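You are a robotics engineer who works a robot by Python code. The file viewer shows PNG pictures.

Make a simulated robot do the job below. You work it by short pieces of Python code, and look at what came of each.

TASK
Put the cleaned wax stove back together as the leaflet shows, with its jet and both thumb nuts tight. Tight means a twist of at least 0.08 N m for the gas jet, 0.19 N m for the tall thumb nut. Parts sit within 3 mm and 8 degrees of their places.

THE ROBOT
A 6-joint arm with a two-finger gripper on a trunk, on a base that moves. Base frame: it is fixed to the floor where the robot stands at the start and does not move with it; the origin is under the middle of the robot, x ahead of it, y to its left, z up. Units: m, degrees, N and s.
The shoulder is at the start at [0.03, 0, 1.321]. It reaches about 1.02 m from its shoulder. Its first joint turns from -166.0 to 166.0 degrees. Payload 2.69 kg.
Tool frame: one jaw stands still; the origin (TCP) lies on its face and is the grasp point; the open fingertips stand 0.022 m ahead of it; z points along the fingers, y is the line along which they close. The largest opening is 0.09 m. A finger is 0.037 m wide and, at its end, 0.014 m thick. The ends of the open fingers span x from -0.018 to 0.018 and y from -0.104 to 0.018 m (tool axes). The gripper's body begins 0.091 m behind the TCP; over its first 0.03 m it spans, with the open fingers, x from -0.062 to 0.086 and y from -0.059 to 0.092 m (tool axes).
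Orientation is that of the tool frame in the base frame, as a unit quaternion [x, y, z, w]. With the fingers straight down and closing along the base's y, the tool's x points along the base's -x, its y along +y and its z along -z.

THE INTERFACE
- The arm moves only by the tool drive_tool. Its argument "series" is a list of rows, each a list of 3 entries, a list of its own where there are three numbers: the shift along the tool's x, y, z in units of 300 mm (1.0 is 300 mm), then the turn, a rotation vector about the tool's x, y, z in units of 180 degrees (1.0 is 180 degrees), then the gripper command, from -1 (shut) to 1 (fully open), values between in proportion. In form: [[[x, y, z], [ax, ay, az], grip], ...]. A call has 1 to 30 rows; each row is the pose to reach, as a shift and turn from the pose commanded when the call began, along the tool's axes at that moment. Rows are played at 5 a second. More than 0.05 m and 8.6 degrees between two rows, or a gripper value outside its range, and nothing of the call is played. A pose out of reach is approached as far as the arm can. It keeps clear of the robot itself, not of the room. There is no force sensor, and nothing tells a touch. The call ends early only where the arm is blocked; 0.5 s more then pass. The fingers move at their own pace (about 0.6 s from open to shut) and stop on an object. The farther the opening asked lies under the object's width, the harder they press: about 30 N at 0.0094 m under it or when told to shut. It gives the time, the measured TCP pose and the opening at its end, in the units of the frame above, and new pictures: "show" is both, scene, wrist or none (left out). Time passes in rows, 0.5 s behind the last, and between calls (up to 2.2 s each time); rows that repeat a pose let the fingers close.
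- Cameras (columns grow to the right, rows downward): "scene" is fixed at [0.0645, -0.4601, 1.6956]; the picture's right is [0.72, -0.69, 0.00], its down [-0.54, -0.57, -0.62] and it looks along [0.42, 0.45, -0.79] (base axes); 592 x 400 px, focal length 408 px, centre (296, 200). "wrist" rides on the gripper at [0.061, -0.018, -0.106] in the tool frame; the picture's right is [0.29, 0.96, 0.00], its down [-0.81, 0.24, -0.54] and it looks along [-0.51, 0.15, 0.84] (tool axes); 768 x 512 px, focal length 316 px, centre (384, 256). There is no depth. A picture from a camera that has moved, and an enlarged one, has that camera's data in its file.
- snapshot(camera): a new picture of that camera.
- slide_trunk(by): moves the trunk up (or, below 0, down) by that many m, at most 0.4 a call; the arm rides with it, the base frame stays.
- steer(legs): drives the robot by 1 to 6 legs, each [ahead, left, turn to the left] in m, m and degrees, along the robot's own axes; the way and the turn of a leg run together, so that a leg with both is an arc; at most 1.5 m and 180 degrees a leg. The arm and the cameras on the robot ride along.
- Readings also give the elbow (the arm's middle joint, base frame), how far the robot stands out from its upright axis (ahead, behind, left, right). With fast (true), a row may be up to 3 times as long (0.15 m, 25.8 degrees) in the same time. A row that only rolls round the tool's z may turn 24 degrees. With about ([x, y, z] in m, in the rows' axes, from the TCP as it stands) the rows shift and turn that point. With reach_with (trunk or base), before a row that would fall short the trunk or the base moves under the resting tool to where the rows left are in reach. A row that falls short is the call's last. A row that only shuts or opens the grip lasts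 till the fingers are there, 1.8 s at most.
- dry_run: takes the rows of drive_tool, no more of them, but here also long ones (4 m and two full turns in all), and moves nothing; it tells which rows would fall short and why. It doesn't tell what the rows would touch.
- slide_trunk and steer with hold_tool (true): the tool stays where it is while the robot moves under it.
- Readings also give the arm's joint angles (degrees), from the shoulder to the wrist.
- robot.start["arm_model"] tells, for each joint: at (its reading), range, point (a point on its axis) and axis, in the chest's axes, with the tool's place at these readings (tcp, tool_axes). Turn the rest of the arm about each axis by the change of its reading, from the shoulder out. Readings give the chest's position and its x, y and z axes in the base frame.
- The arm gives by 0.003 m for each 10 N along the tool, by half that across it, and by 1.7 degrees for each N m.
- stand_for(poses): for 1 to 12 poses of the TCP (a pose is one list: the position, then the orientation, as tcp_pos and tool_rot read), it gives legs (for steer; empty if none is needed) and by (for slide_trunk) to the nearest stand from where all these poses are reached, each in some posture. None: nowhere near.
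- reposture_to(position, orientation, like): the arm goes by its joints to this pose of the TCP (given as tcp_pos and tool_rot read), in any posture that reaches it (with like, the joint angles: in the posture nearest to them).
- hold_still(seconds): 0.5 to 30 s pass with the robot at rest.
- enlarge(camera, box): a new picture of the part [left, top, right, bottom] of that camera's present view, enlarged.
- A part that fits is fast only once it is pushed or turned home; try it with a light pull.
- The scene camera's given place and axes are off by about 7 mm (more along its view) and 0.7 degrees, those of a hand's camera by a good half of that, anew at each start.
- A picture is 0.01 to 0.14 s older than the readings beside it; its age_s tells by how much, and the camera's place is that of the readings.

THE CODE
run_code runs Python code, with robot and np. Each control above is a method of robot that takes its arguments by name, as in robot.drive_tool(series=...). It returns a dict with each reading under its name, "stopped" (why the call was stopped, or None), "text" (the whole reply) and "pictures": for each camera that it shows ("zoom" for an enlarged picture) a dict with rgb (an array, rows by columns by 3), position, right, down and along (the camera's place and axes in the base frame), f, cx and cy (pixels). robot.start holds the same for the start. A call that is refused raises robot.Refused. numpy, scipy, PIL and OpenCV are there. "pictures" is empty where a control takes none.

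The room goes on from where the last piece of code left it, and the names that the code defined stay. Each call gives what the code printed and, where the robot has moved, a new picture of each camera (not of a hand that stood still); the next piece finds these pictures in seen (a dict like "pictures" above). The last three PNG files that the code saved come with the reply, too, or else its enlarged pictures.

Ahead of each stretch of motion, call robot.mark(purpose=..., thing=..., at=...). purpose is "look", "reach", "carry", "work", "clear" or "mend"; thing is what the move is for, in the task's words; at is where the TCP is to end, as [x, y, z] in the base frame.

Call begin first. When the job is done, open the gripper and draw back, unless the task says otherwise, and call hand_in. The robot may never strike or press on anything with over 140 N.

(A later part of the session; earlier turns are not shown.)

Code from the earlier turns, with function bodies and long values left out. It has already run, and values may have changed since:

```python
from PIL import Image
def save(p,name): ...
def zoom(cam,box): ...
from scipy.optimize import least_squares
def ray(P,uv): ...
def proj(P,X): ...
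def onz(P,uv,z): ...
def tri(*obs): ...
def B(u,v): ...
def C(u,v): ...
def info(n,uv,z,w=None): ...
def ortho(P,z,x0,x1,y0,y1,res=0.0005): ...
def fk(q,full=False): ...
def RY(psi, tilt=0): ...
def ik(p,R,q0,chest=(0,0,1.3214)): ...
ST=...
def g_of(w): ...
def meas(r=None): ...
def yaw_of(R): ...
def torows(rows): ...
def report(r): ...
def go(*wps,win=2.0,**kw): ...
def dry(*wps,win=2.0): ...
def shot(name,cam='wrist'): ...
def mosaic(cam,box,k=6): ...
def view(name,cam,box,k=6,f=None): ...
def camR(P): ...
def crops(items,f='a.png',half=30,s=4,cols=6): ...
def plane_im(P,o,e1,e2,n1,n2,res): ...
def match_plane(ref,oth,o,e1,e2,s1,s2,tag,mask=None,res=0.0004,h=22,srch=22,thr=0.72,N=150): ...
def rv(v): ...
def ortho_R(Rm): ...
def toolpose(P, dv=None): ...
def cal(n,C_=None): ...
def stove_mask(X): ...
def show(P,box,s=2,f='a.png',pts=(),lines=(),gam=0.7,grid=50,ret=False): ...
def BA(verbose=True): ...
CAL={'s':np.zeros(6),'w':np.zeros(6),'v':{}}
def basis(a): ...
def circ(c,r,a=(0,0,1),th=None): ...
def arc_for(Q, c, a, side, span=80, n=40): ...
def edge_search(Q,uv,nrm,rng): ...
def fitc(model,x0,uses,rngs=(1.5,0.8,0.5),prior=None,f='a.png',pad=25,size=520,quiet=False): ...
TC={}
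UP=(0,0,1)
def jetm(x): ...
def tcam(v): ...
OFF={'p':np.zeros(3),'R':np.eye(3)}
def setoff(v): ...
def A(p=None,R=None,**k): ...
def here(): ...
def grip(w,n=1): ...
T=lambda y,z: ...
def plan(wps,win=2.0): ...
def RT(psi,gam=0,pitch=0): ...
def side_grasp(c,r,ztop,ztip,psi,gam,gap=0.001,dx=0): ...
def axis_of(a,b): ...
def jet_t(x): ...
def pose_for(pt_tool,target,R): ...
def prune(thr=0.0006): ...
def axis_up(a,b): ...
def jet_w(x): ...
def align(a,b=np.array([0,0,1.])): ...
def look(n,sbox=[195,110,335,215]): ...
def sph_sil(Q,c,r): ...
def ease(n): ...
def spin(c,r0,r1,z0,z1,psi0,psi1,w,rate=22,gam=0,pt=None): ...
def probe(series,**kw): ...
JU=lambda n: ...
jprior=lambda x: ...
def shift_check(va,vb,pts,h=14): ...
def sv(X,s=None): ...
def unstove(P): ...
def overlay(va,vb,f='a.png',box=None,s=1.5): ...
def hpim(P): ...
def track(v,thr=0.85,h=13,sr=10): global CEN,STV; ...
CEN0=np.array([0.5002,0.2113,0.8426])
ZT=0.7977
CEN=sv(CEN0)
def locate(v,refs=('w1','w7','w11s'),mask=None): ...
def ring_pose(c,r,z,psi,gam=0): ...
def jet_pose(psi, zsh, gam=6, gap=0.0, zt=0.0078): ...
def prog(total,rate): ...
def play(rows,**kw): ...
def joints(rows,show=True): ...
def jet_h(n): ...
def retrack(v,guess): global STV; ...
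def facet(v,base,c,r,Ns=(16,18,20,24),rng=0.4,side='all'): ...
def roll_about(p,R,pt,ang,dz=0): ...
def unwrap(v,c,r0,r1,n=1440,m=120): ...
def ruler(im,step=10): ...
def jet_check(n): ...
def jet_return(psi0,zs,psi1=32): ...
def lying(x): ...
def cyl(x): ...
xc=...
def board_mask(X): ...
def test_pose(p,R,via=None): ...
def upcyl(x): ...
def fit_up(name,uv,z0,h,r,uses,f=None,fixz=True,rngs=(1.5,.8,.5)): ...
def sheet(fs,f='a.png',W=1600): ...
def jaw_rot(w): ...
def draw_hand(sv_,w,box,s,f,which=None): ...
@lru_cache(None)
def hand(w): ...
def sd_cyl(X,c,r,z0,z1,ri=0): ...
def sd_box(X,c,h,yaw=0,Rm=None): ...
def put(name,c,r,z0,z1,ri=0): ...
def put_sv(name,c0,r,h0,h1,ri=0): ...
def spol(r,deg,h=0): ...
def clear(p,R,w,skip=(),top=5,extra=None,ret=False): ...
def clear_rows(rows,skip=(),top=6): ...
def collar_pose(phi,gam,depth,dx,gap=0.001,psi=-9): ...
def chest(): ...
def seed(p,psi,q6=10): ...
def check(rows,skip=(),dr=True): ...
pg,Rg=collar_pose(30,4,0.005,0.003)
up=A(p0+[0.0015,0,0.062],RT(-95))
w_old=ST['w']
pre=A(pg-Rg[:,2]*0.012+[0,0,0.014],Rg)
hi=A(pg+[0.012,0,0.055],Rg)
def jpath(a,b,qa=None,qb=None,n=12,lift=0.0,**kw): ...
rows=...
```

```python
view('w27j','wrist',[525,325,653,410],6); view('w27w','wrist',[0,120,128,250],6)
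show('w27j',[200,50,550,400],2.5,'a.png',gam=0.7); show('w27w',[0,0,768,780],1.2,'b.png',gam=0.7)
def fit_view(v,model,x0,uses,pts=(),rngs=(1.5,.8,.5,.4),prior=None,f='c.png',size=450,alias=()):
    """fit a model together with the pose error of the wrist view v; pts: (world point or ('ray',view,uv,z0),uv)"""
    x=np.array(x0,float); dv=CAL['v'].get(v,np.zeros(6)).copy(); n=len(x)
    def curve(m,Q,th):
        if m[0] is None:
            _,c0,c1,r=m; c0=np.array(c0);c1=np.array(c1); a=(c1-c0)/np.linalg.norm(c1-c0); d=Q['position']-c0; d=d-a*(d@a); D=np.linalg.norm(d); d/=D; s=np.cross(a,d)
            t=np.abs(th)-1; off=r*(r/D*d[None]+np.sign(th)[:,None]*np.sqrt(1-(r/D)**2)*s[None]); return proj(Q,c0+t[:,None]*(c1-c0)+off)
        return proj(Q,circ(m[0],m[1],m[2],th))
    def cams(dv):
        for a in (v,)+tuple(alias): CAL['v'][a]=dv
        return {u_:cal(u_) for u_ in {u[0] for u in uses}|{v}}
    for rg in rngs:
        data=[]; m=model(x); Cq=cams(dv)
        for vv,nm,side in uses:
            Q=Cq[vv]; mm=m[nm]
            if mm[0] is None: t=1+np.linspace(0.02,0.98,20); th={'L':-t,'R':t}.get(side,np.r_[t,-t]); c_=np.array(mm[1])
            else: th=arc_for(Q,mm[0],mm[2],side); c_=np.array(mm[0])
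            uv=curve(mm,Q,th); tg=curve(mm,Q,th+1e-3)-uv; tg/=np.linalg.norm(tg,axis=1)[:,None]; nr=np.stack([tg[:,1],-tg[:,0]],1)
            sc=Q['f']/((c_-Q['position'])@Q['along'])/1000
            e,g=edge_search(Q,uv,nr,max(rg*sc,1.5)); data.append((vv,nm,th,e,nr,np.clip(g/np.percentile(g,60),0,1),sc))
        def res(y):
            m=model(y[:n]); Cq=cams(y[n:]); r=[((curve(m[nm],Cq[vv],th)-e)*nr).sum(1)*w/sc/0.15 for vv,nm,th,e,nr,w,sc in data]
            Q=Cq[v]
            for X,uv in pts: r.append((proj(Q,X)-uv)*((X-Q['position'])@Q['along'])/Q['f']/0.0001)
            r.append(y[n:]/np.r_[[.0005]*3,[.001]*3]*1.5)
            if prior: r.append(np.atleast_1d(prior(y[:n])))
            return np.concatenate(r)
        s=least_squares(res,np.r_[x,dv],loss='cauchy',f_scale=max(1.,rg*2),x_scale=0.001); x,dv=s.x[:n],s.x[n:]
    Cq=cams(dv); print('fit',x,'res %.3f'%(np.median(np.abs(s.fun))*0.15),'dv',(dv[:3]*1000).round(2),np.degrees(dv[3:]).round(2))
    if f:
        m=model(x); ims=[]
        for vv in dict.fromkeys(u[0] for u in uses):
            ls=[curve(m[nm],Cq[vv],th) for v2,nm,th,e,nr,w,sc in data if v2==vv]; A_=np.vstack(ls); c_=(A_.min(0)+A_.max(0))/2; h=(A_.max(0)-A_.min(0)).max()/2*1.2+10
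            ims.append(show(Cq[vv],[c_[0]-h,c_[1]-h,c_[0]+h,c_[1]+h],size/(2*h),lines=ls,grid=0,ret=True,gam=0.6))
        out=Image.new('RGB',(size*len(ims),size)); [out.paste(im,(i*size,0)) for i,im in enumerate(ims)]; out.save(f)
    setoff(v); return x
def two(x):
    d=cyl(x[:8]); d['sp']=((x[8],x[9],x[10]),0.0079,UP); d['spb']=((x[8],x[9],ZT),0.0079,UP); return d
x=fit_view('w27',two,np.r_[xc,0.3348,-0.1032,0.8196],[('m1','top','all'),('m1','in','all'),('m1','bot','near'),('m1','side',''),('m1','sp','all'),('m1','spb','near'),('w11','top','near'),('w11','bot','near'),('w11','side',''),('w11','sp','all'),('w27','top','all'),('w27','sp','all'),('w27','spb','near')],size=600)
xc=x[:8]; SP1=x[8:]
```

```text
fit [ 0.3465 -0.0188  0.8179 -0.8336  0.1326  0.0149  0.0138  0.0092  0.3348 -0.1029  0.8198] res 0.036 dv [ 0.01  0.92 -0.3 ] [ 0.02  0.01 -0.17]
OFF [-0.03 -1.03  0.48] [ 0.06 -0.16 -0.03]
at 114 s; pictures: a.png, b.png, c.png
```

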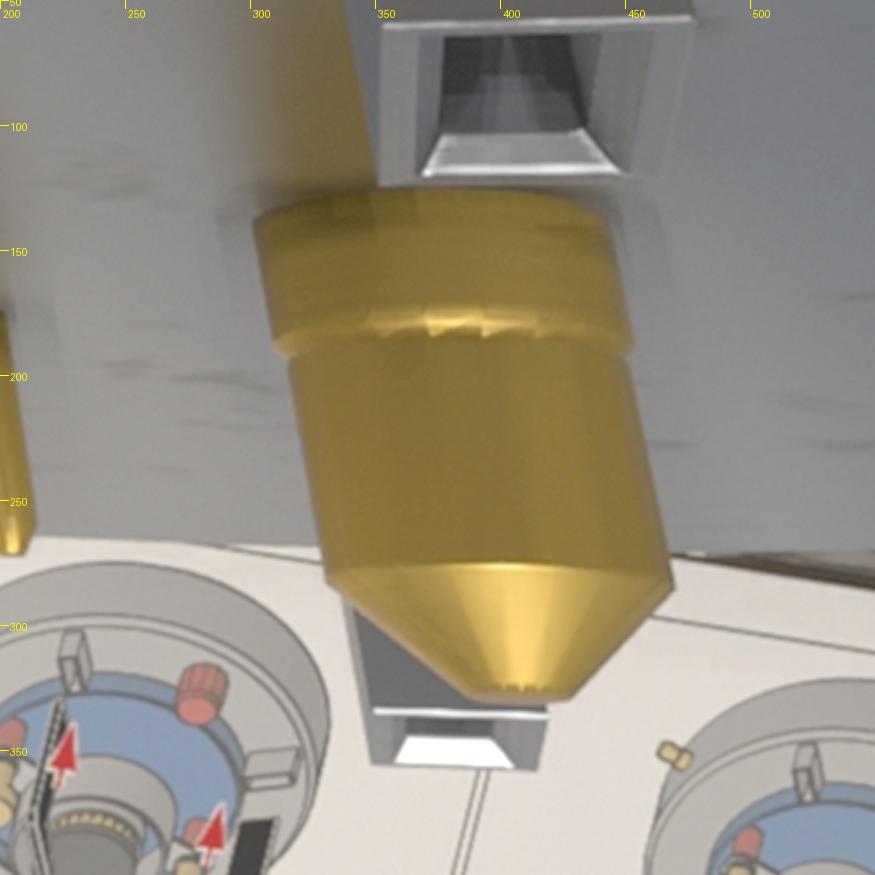

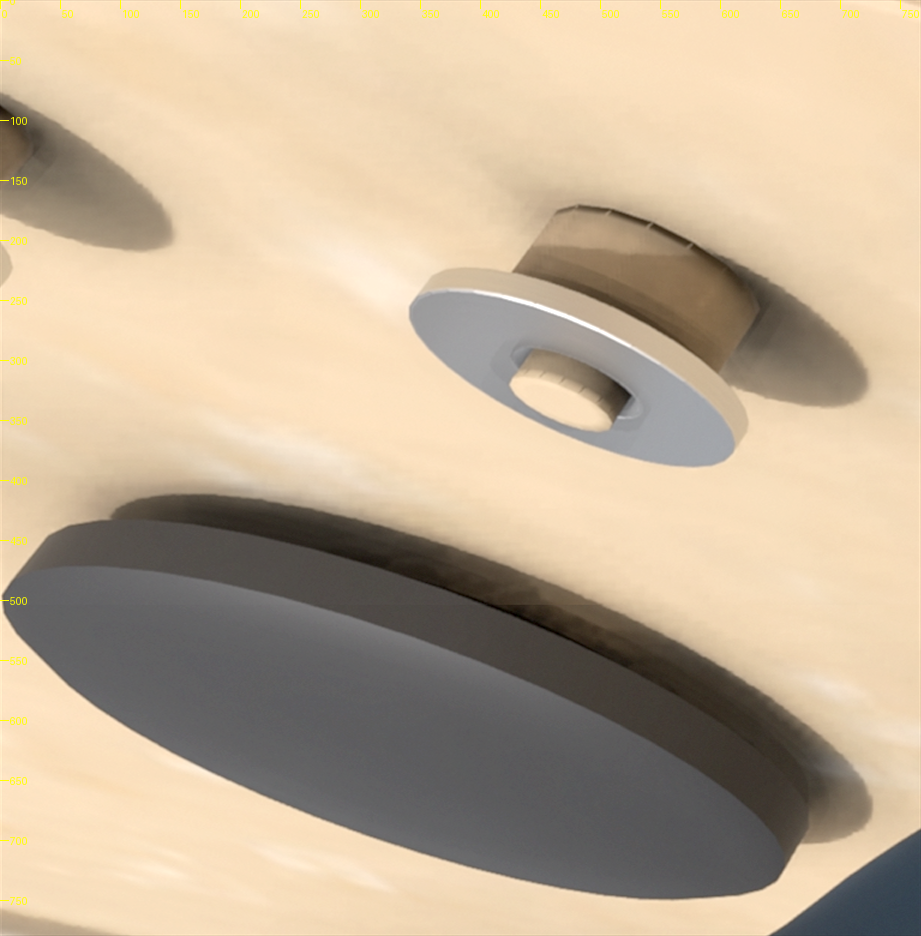

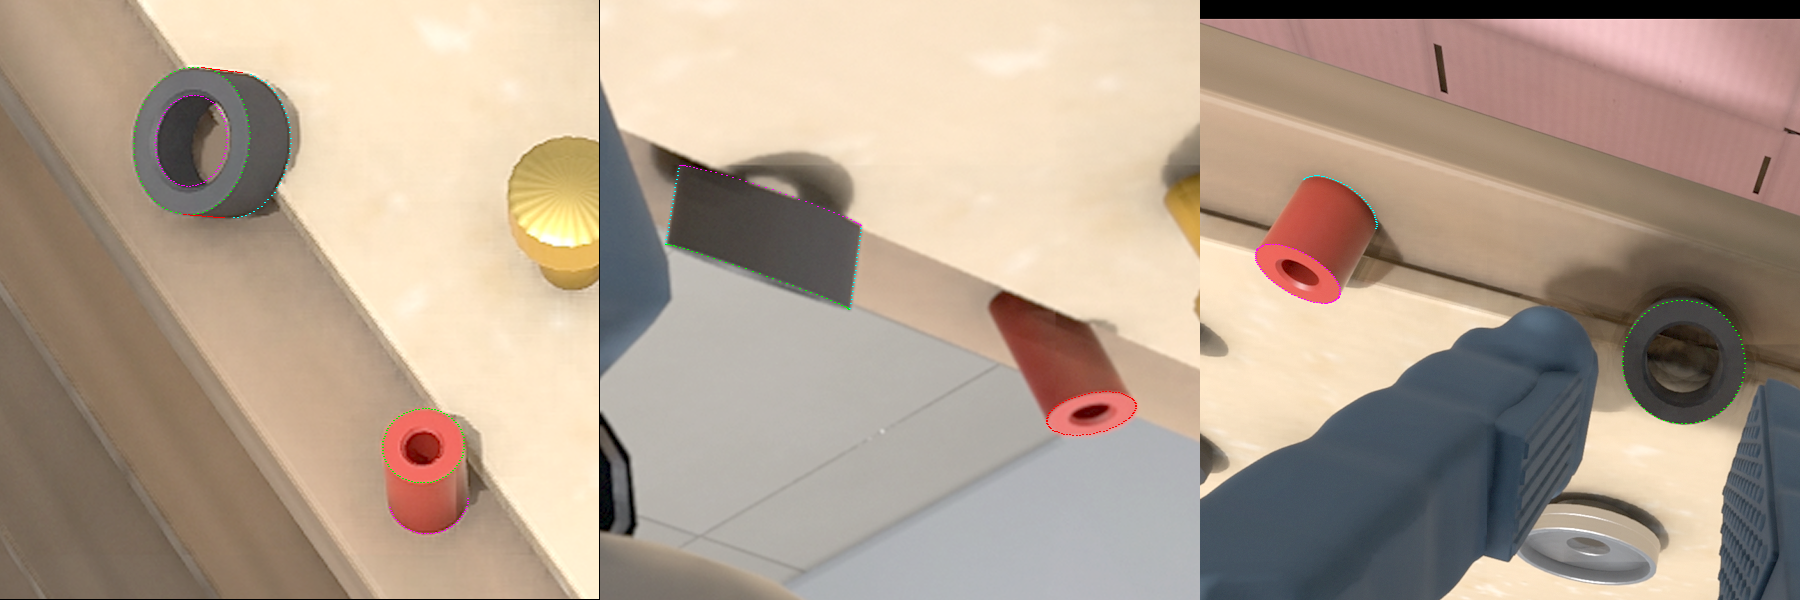

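```python
ca=axis_up(xc[3],xc[4]); ctop=xc[:3]
pg,Rg=collar_pose(30,4,0.0047,0.003,gap=0.0008); clear(pg,Rg,0.0346)
robot.mark(purpose='reach',thing='black collar',at=list(pg))
rows=plan([A(pg-Rg[:,2]*0.008,Rg,v=0.008),A(pg,Rg,v=0.005)],win=1.5); play(rows)
look('28',[225,230,305,300]); 
x=fit_view('w28',two,np.r_[xc,SP1],[('m1','top','all'),('m1','in','all'),('m1','bot','near'),('m1','side',''),('m1','sp','all'),('m1','spb','near'),('w11','top','near'),('w11','bot','near'),('w11','side',''),('w11','sp','all'),('w28','top','all'),('w28','sp','all'),('w28','spb','near')],size=600)
pa,Ra=cal('w28')['tool']; print('top in tool',Ra.T@(ctop-pa),'moving-side rim',Ra.T@(ctop-RT(-9)[:,1]*0.0149-pa),'fixed-side rim',Ra.T@(ctop+RT(-9)[:,1]*0.0149-pa)); clear(pa,Ra,0.0346)
show('w28',[800,400,1400,900],1.6,'b.png')
```

```text
board/tip -0.1  table/tip 2.9  nut1/bump 25.2  sp1/back 28.3  bowl/tip 66.1
t 115.0 tcp [ 0.348  -0.0054  0.8295] yaw -6.8 open 0.0346 | meas-cmd mm [ 0.5 -3.1  1.9] deg [-0.04 -0.33  0.14] q [0.7, 80.8, 0.0, 139.6, 0.3, -71.0, 7.0] 
fit [ 0.3465 -0.0188  0.8179 -0.8334  0.1321  0.0148  0.0138  0.0092  0.3348 -0.1029  0.8198] res 0.037 dv [-0.58  1.61  0.16] [ 0.01  0.01 -0.31]
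OFF [-0.19 -1.37  1.68] [-0.03 -0.32 -0.25]
top in tool [ 0.0043 -0.0158  0.0096] moving-side rim [ 0.0043 -0.0306  0.0086] fixed-side rim [ 0.0044 -0.0009  0.0106]
board/tip 1.1  table/tip 4.2  nut1/bump 25.3  sp1/back 28.1  bowl/tip 66.4
at 115 s; pictures: scene, wrist, c.png, b.png
```

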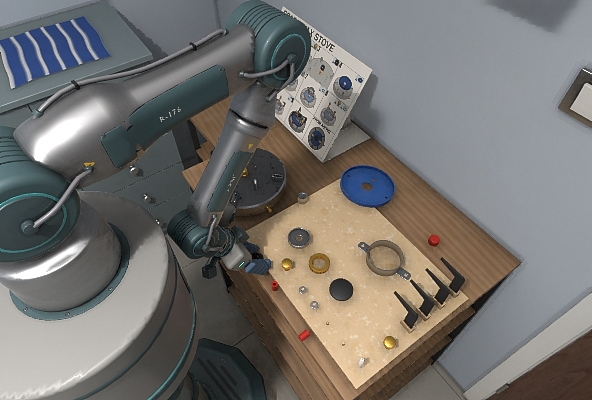

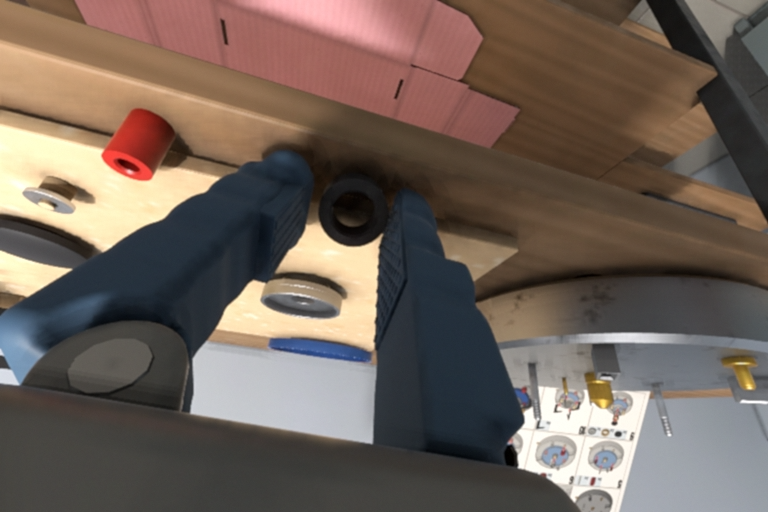

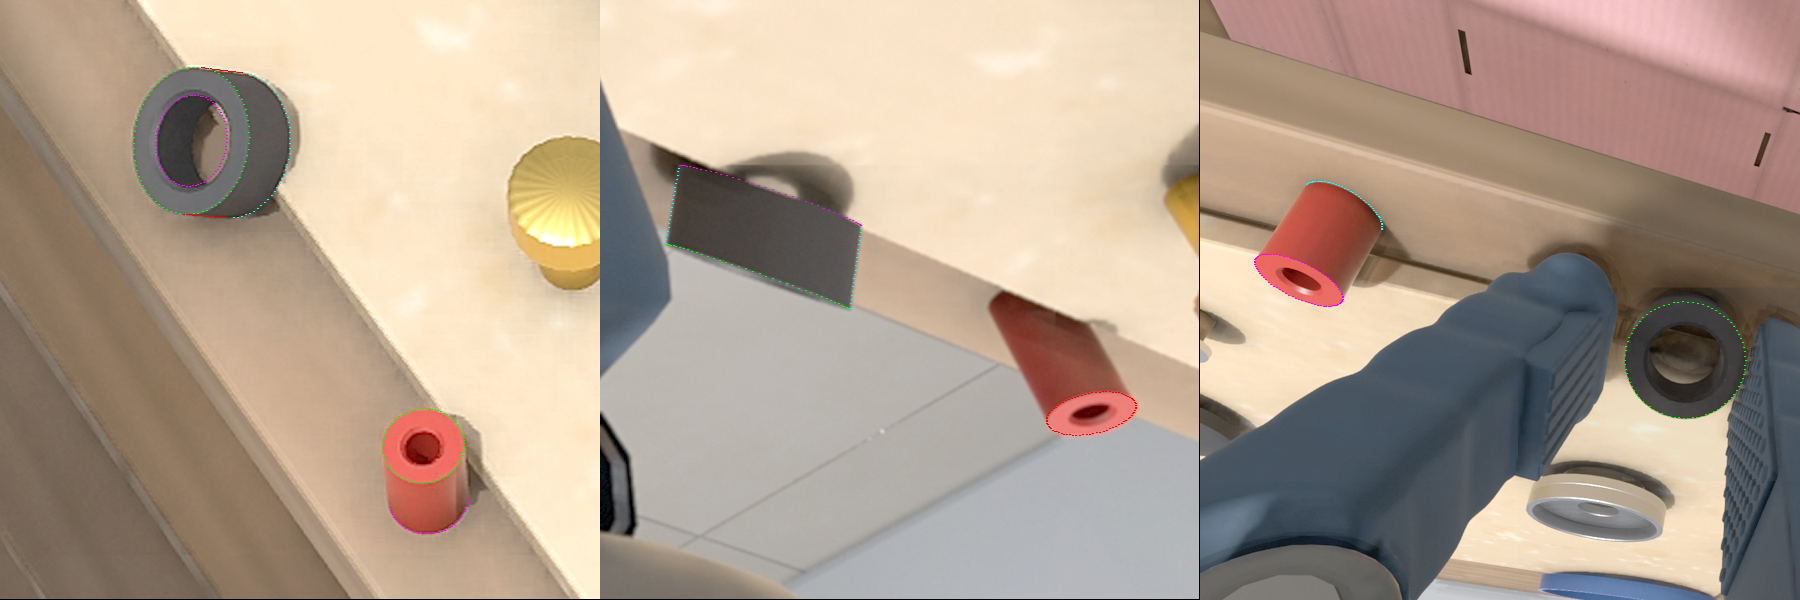

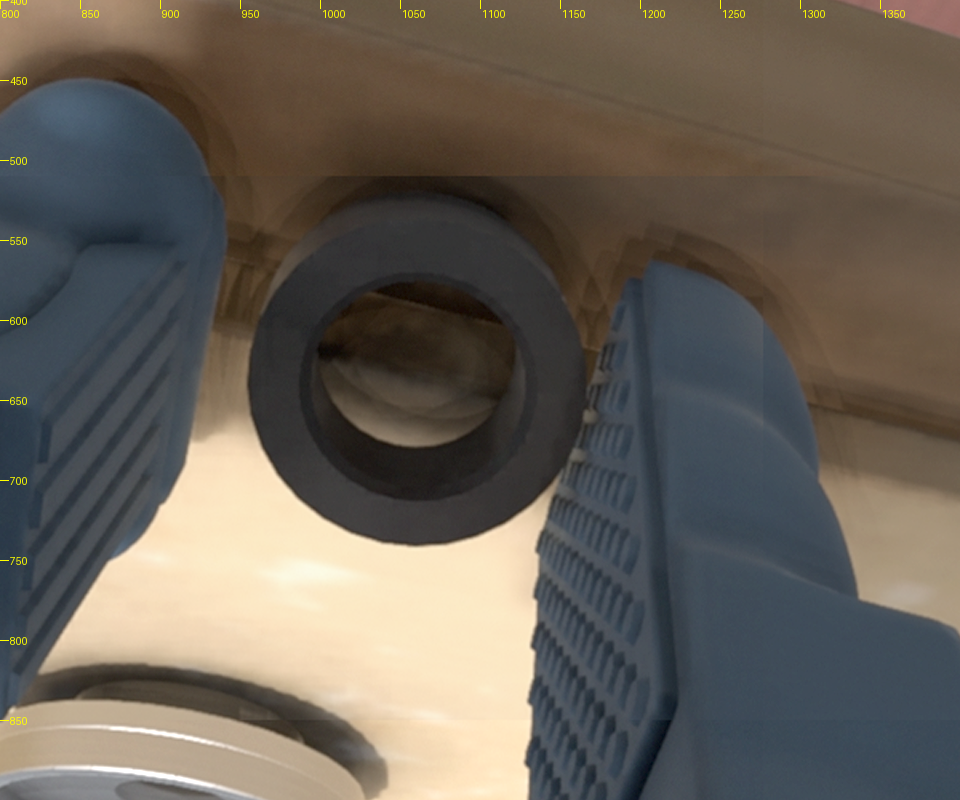

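```python
p,R=ST['p'].copy(),ST['R'].copy(); d=R[:,2]*0.0018
r=play([(p+d*0.7,R,0.0315),(p+d,R,0.0315),(p+d,R,0.028),(p+d,R,0.0245)])
view('w29','wrist',[256,140,448,280],6); TC['tw29']=tcam('w29')
def cyl_t(x,R_=0.0149,H_=0.0138,ri=0.0093):
    a=axis_of(x[3],x[4]); c0=np.array(x[:3])
    return {'top':(c0,R_,a),'in':(c0-a*0.001,ri,a),'bot':(c0-a*H_,R_,a),'inb':(c0-a*(H_-0.001),ri,a),'side':(None,c0-a*H_,c0,R_)}
a0=Ra.T@ca
xt=fitc(cyl_t,[0.0043,-0.015,0.0085,-a0[0]/a0[2],-a0[1]/a0[2]],[('tw29','top','all'),('tw29','inb','far'),('tw29','bot',(-40,40))],rngs=(1.5,.8,.5),f='c.png',size=800); print(-a0[:2]/a0[2])
```

```text
t 116.0 tcp [ 0.3476 -0.0054  0.8292] yaw -7.0 open 0.0284 | meas-cmd mm [-0.8 -3.1  3.2] deg [ 0.13 -0.33 -0.05] q [0.9, 80.9, 0.0, 139.6, -0.1, -71.1, 7.0] 
fit [ 0.0043 -0.0144  0.0093  0.2055  0.0776] med res mm 0.022
[0.1767 0.067 ]
at 116 s; pictures: scene, wrist, c.png
```

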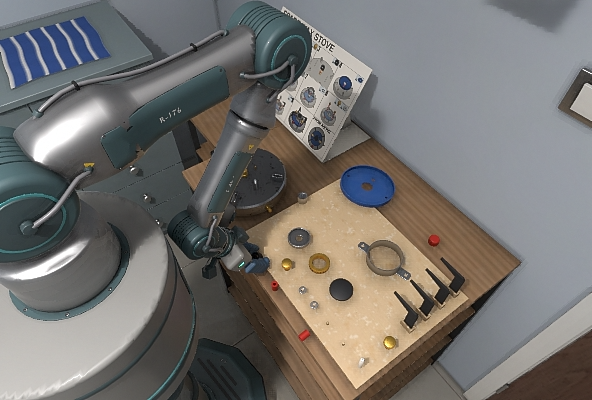

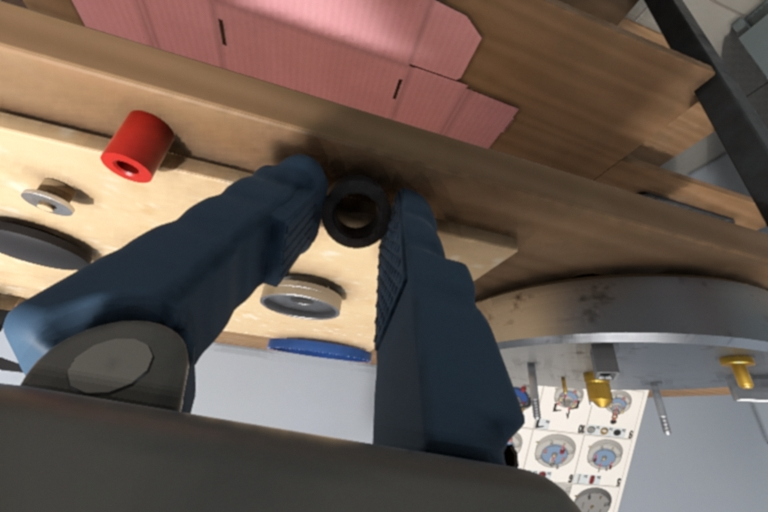

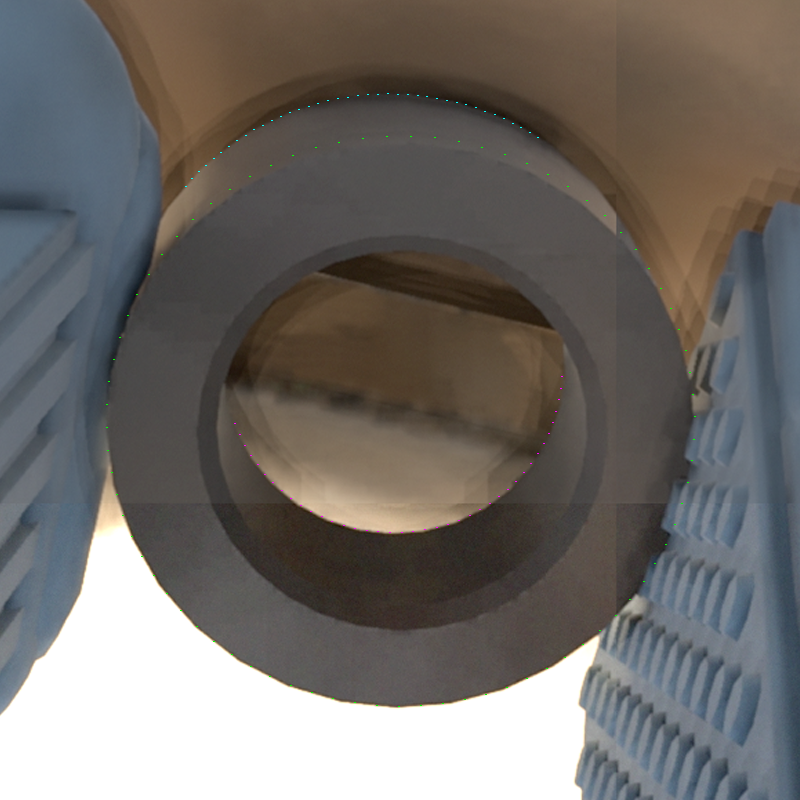

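```python
def upright(axis_tool,psi):
    """tool rotation of yaw about psi that stands the held axis upright"""
    R=RT(psi); return align(R@axis_tool)@R
ha=axis_of(xt[3],xt[4]); hb=xt[:3]-ha*0.0138
R=upright(ha,25); ph=pose_for(hb,CEN+[0,0,0.030],R); pf=pose_for(hb,CEN+[0,0,0.005],R)
clear(pf,R,0.0284,skip=['jet']); clear(pf,R,0.034,skip=['jet'])
OFF['p']=np.array([-0.0008,-0.0014,0.0013]); OFF['R']=rv(np.radians([0.05,-0.15,0.05]))
a=dict(p=ST['p']+[0.003,0,0.05],R=ST['R']); b=A(ph+[0,0,0.035],R)
rows=plan([dict(p=ST['p']+[-0.004,0,0.014],v=0.01),dict(a,v=0.025)]+jpath(a,b,qb=seed(b['p'],25,25),lift=0.03)+[A(ph,R,v=0.015)])
check(rows)
```

```text
pin/tip 3.0  stove/fixed 3.1  studL/fixed 20.9  studR/bump 24.9  sock3/back 35.2
stove/tip 2.6  pin/tip 6.2  studL/fixed 20.9  studR/tip 21.7  sock3/back 30.4
14 rows; q min [-23.  51.   0.  95.  -8. -70.  -8.] max [  0.  80.   0. 145.   7.  34.  10.] end [-23.  64.   0.  95.   7.  33.  -8.] max step [ 3.  8.  0.  9. 13. 18. 13.] err 0.0
path: board/fixed 2.3 @0  table/fixed 4.8 @0  jet/fixed 8.5 @13  pin/tip 16.4 @13  studL/fixed 23.1 @13  studR/bump 26.9 @13
every row is in reach
at 116 s; pictures: scene, wrist
```

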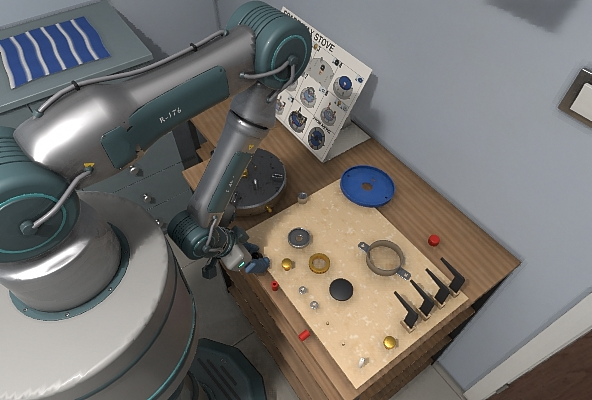

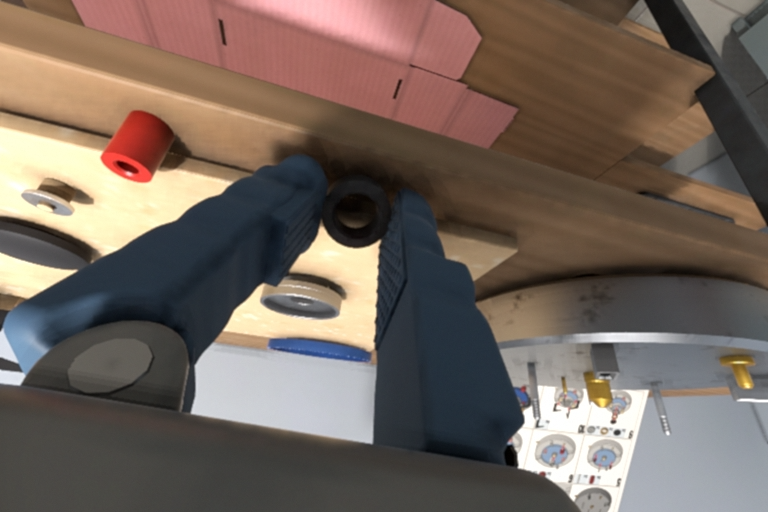

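```python
R=upright(ha,17); ph=pose_for(hb,CEN+[0,0,0.030],R); pf=pose_for(hb,CEN+[0,0,0.004],R); clear(pf,R,0.0284,skip=['jet'])
b=A(ph+[0,0,0.035],R)
rows=plan([dict(p=ST['p']+[-0.004,0,0.014],v=0.008),dict(a,v=0.02)]+jpath(a,b,qb=seed(b['p'],17,25),lift=0.03,v=0.035)+[A(ph,R,v=0.015)])
check(rows,dr=False)
robot.mark(purpose='carry',thing='black collar',at=list(pf))
play(rows)
look('30'); track('s30'); locate('w30'); pa,Ra=cal('w30')['tool']
def cyl_w(R_,H_,ri): 
    def m(x):
        a=axis_up(x[3],x[4]); c0=np.array(x[:3])
        return {'top':(c0,R_,a),'in':(c0-a*0.001,ri,a),'bot':(c0-a*H_,R_,a),'inb':(c0-a*(H_-0.001),ri,a),'side':(None,c0-a*H_,c0,R_)}
    return m
a0=Ra@ha; m=cyl_w(0.0149,0.0138,0.0093)
xw=fitc(m,np.r_[pa+Ra@xt[:3],a0[:2]/a0[2]],[('w30','top','all'),('w30','bot',(-50,50)),('s30','top','all'),('s30','bot',(-60,20))],rngs=(1.5,.8,.5),f='c.png',size=700)
print('foot',m(xw)['bot'][0],'CEN',CEN,'foot in tool',Ra.T@(m(xw)['bot'][0]-pa),hb)
```

```text
stove/fixed 2.1  pin/tip 7.2  studR/back 20.6  studL/fixed 22.5  sock3/back 34.0
16 rows; q min [-22.  51.   0.  96.   1. -70. -12.] max [  0.  80.   0. 145.  19.  34.   7.] end [-22.  63.   0.  96.  10.  33.  -4.] max step [ 3.  8.  0.  8. 16. 16. 16.] err 0.0
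path: board/fixed 1.9 @0  table/fixed 4.3 @0  jet/fixed 8.5 @15  pin/tip 18.1 @15  studR/bump 23.7 @15  studL/fixed 24.0 @15
t 120.4 tcp [0.4929 0.2066 0.8966] yaw 16.4 open 0.0284 | meas-cmd mm [ 0.9 -2.8  2.2] deg [ 0.3  -0.16 -0.08] q [-21.5, 63.2, 0.0, 96.4, 10.5, 31.7, -4.8] 
stove shift mm [-10.86 -18.18] turn deg -1.27 96 feat, res 0.12
w30 63 pts, med res mm 0.06 dv [ 0.14  0.78 -0.41] tool [0.4928 0.2075 0.8961]
OFF [ 0.79 -1.94  1.67] [ 0.3  -0.18 -0.04]
fit [0.4911 0.1929 0.8863 0.0175 0.0045] med res mm 0.018
foot [0.4909 0.1928 0.8725] CEN [0.4893 0.1931 0.8426] foot in tool [ 0.0014 -0.0154  0.0233] [ 0.0015 -0.0154  0.0228]
at 120 s; pictures: scene, wrist, c.png
```

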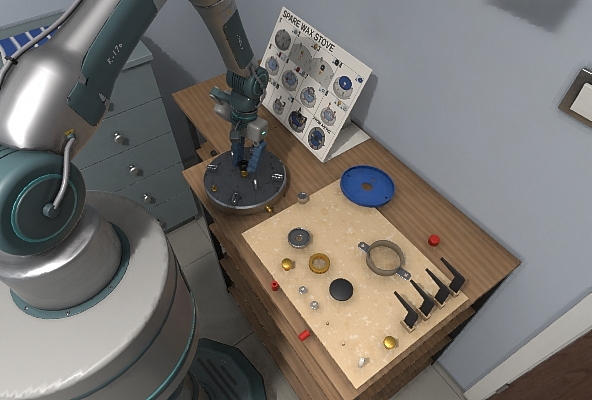

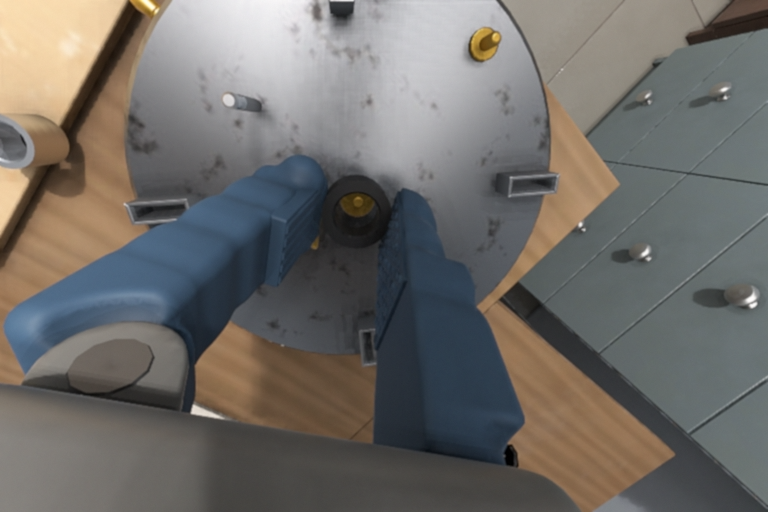

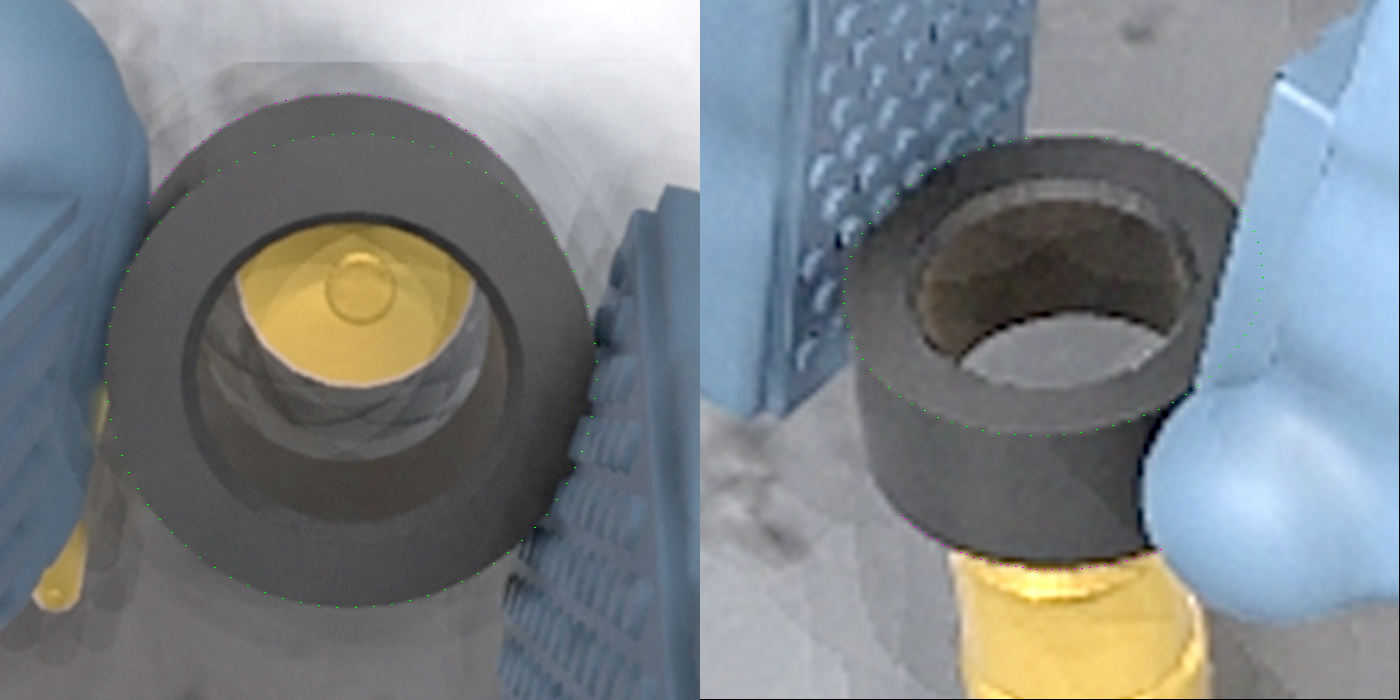

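```python
TYP=np.array([-0.0003,-0.0015,0.0014])
hb=Ra.T@(m(xw)['bot'][0]-pa); ha=Ra.T@axis_up(xw[3],xw[4]); R=align(Ra@ha)@Ra
OFF['p']=(OFF['p']+TYP)/2
go(A(pose_for(hb,CEN+[0,0,0.0255],R),R,v=0.004),A(pose_for(hb,CEN+[0,0,0.0032],R),R,v=0.005),win=1.5)
look('31'); track('s31'); locate('w31'); pa,Ra=cal('w31')['tool']
xw=fitc(m,np.r_[pa+Ra@(hb+ha*0.0138),0,0],[('w31','top','all'),('w31','bot',(-50,50)),('s31','top','all'),('s31','bot',(-60,20))],rngs=(1.5,.8,.5),f='c.png',size=700)
print('foot',m(xw)['bot'][0]-CEN)
```

```text
t 122.4 tcp [0.49   0.2067 0.8683] yaw 16.5 open 0.0284 | meas-cmd mm [-0.6 -2.7  0.3] deg [ 0.17 -0.07 -0.12] q [-21.7, 66.2, 0.0, 95.6, 11.3, 28.6, -5.8] 
stove shift mm [-10.88 -18.19] turn deg -1.27 74 feat, res 0.11
w31 52 pts, med res mm 0.05 dv [0.69 0.63 0.43] tool [0.4911 0.2076 0.8692]
OFF [ 0.5  -1.83  1.23] [ 0.33 -0.06  0.02]
fit [0.4896 0.193  0.8593 0.0359 0.0015] med res mm 0.023
foot [-0.0002 -0.0001  0.0029]
at 122 s; pictures: scene, wrist, c.png
```

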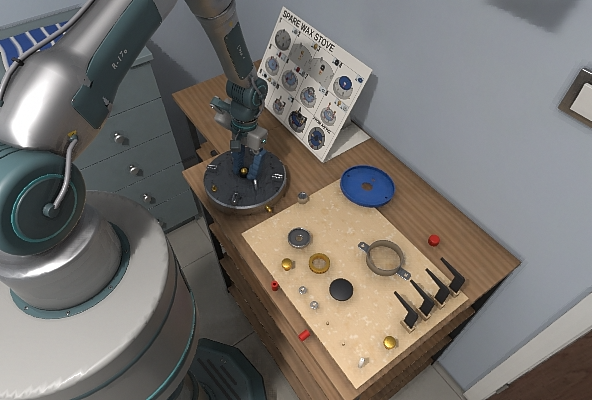

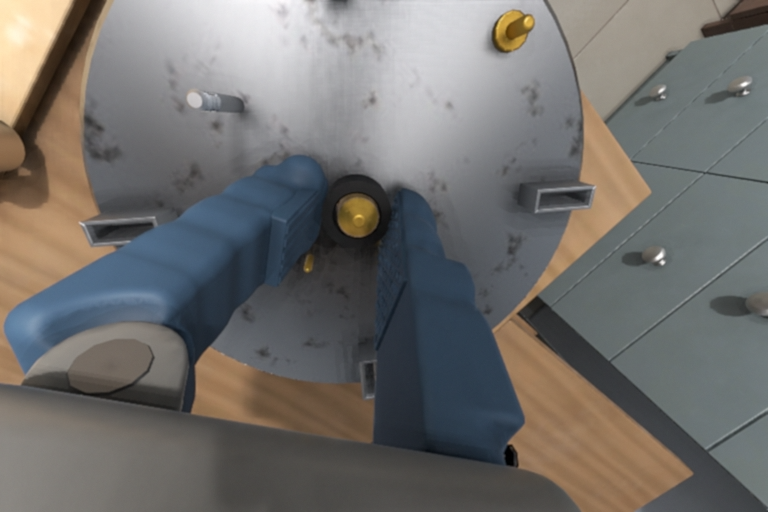

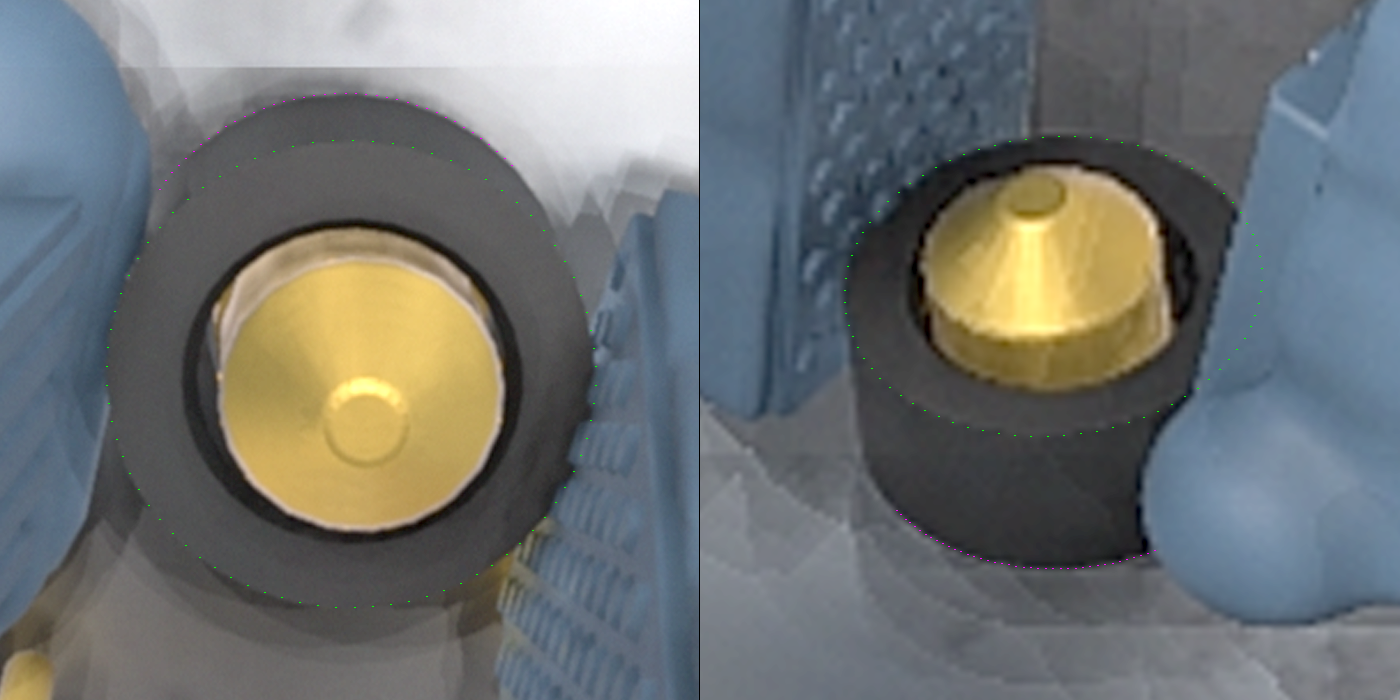

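```python
robot.mark(purpose='clear',thing='black collar',at=list(pa+[0,0,0.05]))
p,R=ST['p'].copy(),ST['R'].copy(); p=p-[0,0,0.0012]
rows=[(p,R,0.0245),(p,R,0.034)]
s_=dict(ST); ST.update(p=p,w=0.034); rows+=plan([dict(p=p+R[:,1]*0.0015+[0,0,0.002],n=0.8),dict(p=p+R[:,1]*0.0015+[0,0,0.052],v=0.02)],win=1.5); ST.update(s_)
play(rows)
look('32'); track('s32'); locate('w32')
xw=fitc(m,np.r_[CEN+[0,0,0.014],0,0],[('w32','top','all'),('w32','bot',(-50,50)),('s32','top','all'),('s32','bot','near')],rngs=(1.5,.8,.5),f='c.png',size=600)
print('foot',m(xw)['bot'][0]-CEN); put_sv('collar',CEN0,0.015,0,0.014)
c=cal('m1')
for v in ['w14','w16','w21','w26']: print(v,proj(cal(v),onz(c,(1122,398),0.81)))
show('m1',[940,250,1310,545],3,'a.png'); show('w21',[1720,920,2304,1340],2,'b.png')
```

```text
t 124.4 tcp [0.4892 0.2084 0.9204] yaw 16.5 open 0.0335 | meas-cmd mm [-1.  -2.4  1.5] deg [ 0.17 -0.07 -0.12] q [-21.9, 59.8, 0.0, 99.0, 10.3, 31.6, -4.4] 
stove shift mm [-10.88 -18.2 ] turn deg -1.29 91 feat, res 0.10
w32 63 pts, med res mm 0.05 dv [0.4  0.91 0.14] tool [0.4912 0.2094 0.9201]
OFF [ 0.94 -1.42  1.14] [ 0.25 -0.08 -0.01]
fit [ 0.4893  0.1926  0.8566 -0.0051  0.0019] med res mm 0.026
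foot [ 0.0001 -0.0005  0.0002]
w14 [2176.0783 1029.9204]
w16 [1914.8385 1150.3855]
w21 [1990.3209 1143.7549]
w26 [1783.3645 1213.9394]
at 124 s; pictures: scene, wrist, c.png, a.png, b.png
```

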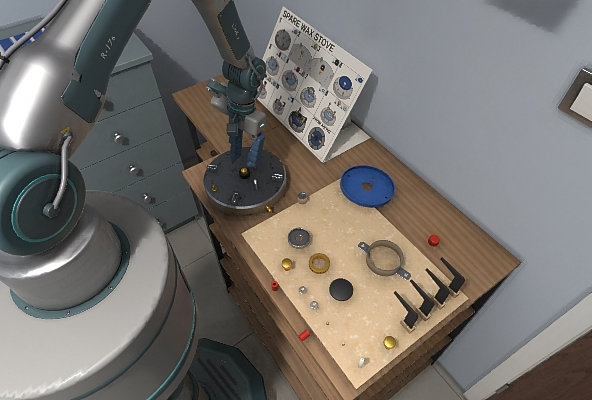

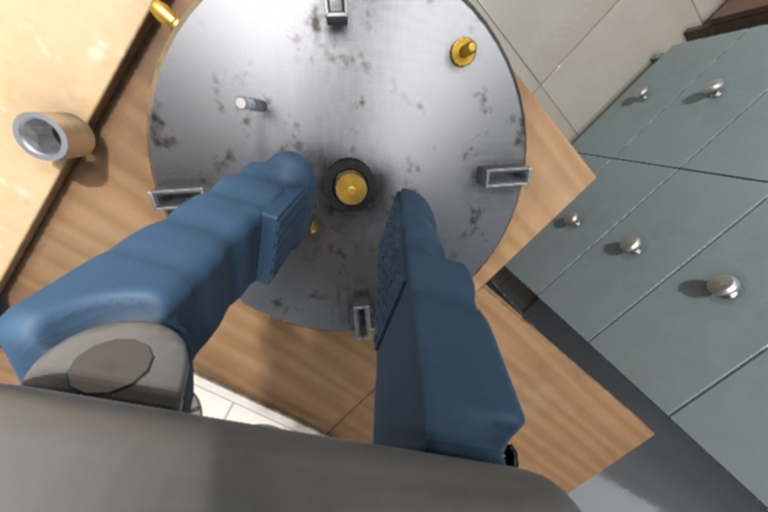

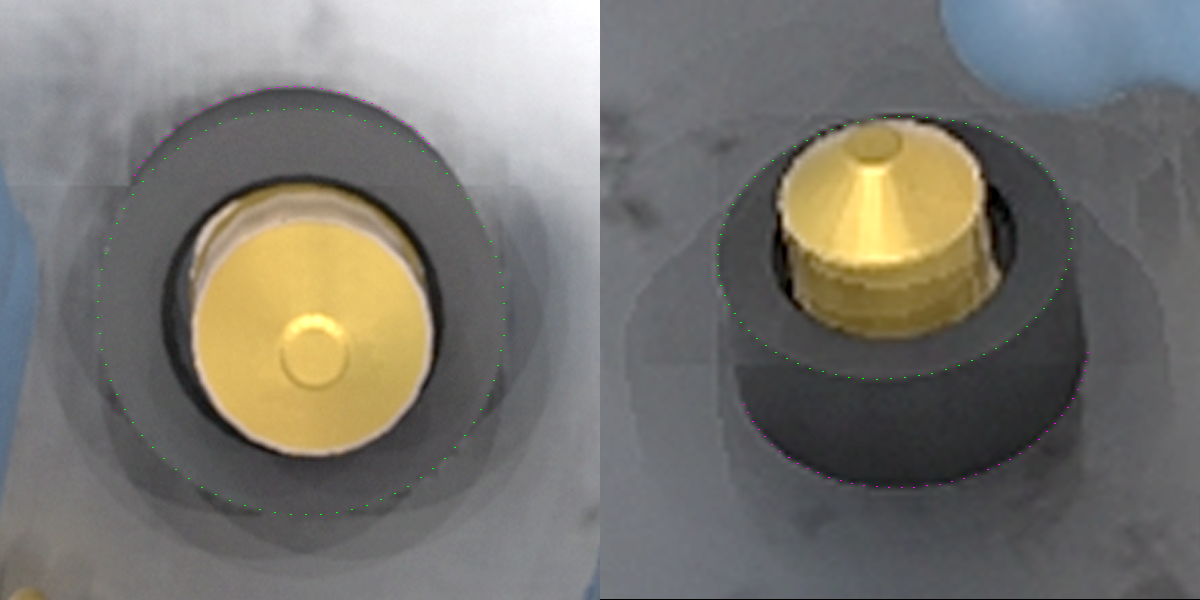

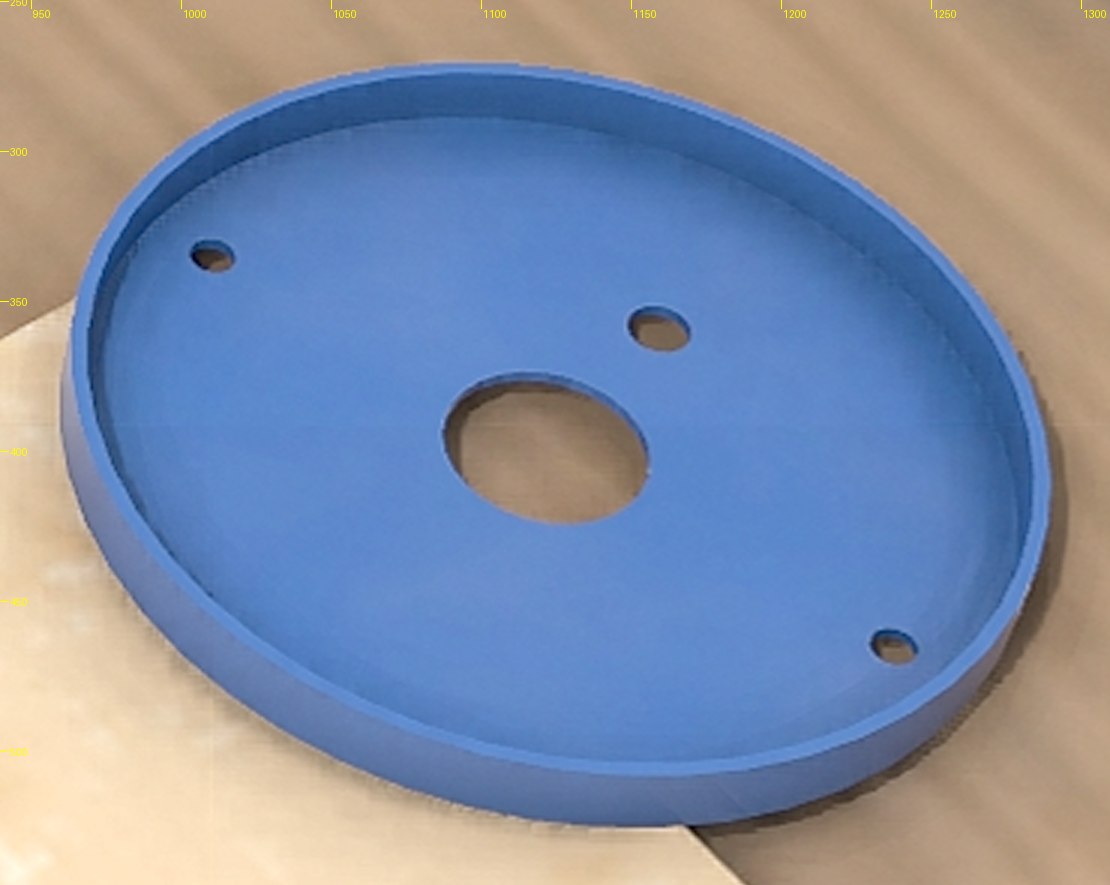

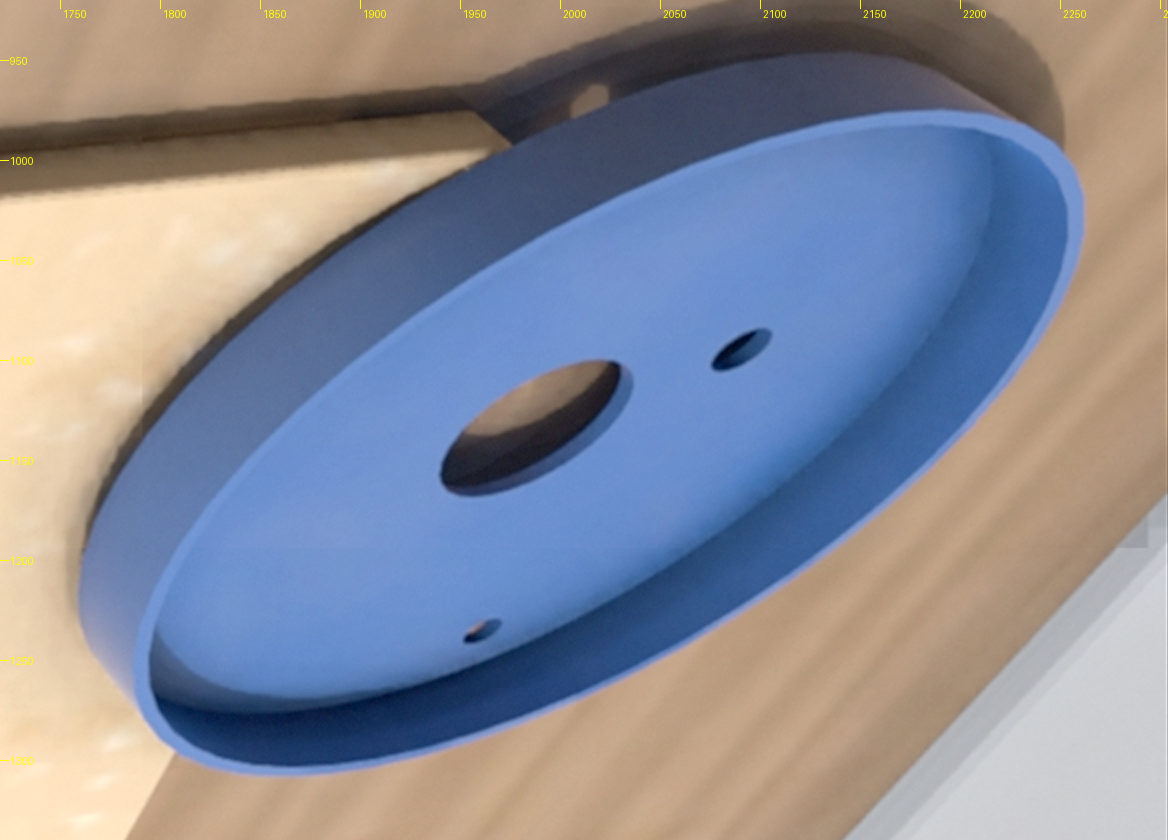

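```python
h0=tri((c,(1121.5,398.5)),(cal('w21'),(1988,1133))); h1=tri((c,(1159.3,359)),(cal('w21'),(2090.5,1094.5))); h2=tri((c,(1237.7,465)),(cal('w21'),(1961,1235))); print(h0,h1,h2)
def tray_frame(x):
    a=axis_up(x[3],x[4]); return np.array(x[:3]),align(np.array([0,0,1.]),a)@rv([0,0,x[5]])
def tray_full(x):
    o,Rm=tray_frame(x); a=Rm[:,2]; Ro,Ri,H,t,rc,ds,rs,dp,rp=x[6:15]
    return {'top':(o+a*H,Ro,a),'topi':(o+a*H,Ri,a),'bot':(o-a*t,Ro,a),'floor':(o,Ri,a),'hc':(o,rc,a),'hL':(o+Rm[:,1]*ds,rs,a),'hR':(o-Rm[:,1]*ds,rs,a),'hp':(o+Rm[:,0]*dp,rp,a),'hcb':(o-a*t,rc,a)}
x0=np.r_[h0[0],0.09,-0.014,np.arctan2(*(h1[0]-h0[0])[1::-1]),0.0775,0.075,0.012,0.002,0.016,0.063,0.0037,0.0347,0.005]
uses=[('m1',n,s) for n,s in [('top','far'),('topi','near'),('bot','near'),('floor','far'),('hc','near'),('hL','all'),('hR','all'),('hp','all'),('topi','far')]]+[('w21',n,s) for n,s in [('top','far'),('topi','far'),('top','near'),('bot','near'),('hc','near'),('hR','all'),('hp','all')]]+[('w26',n,s) for n,s in [('top','far'),('top','near'),('bot','near'),('hc','near'),('hp','all')]]+[('w27','bot',(-40,40)),('w27','top',(-40,40))]
xT=fitc(tray_full,x0,uses,rngs=(2.5,1.5,1,.6,.5),prior=lambda x:[(x[11]-0.063)/5e-5,(x[13]-0.0347)/5e-5],f='a.png',size=900)
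im=Image.open('a.png'); im.crop((0,0,1800,900)).save('a.png')
o,Rm=tray_frame(xT); print('tilt',np.degrees(np.arccos(Rm[2,2])),'yaw',np.degrees(xT[5]),'lowest',circ(*tray_full(xT)['bot'])[:,2].min())
```

```text
(array([ 0.7285, -0.0529,  0.8072]), [0.15, 0.15]) (array([ 0.7627, -0.048 ,  0.8042]), [0.26, 0.26]) (array([ 0.7375, -0.1154,  0.8056]), [0.2, 0.2])
fit [ 0.7287 -0.0529  0.8073  0.1004 -0.014   0.1455  0.0766  0.0743  0.0099  0.0044  0.0163  0.0629  0.0036  0.0349  0.005 ] med res mm 0.058
tilt 5.7880950631883845 yaw 8.338538007256007 lowest 0.7952006816295342
at 124 s; pictures: a.png
```

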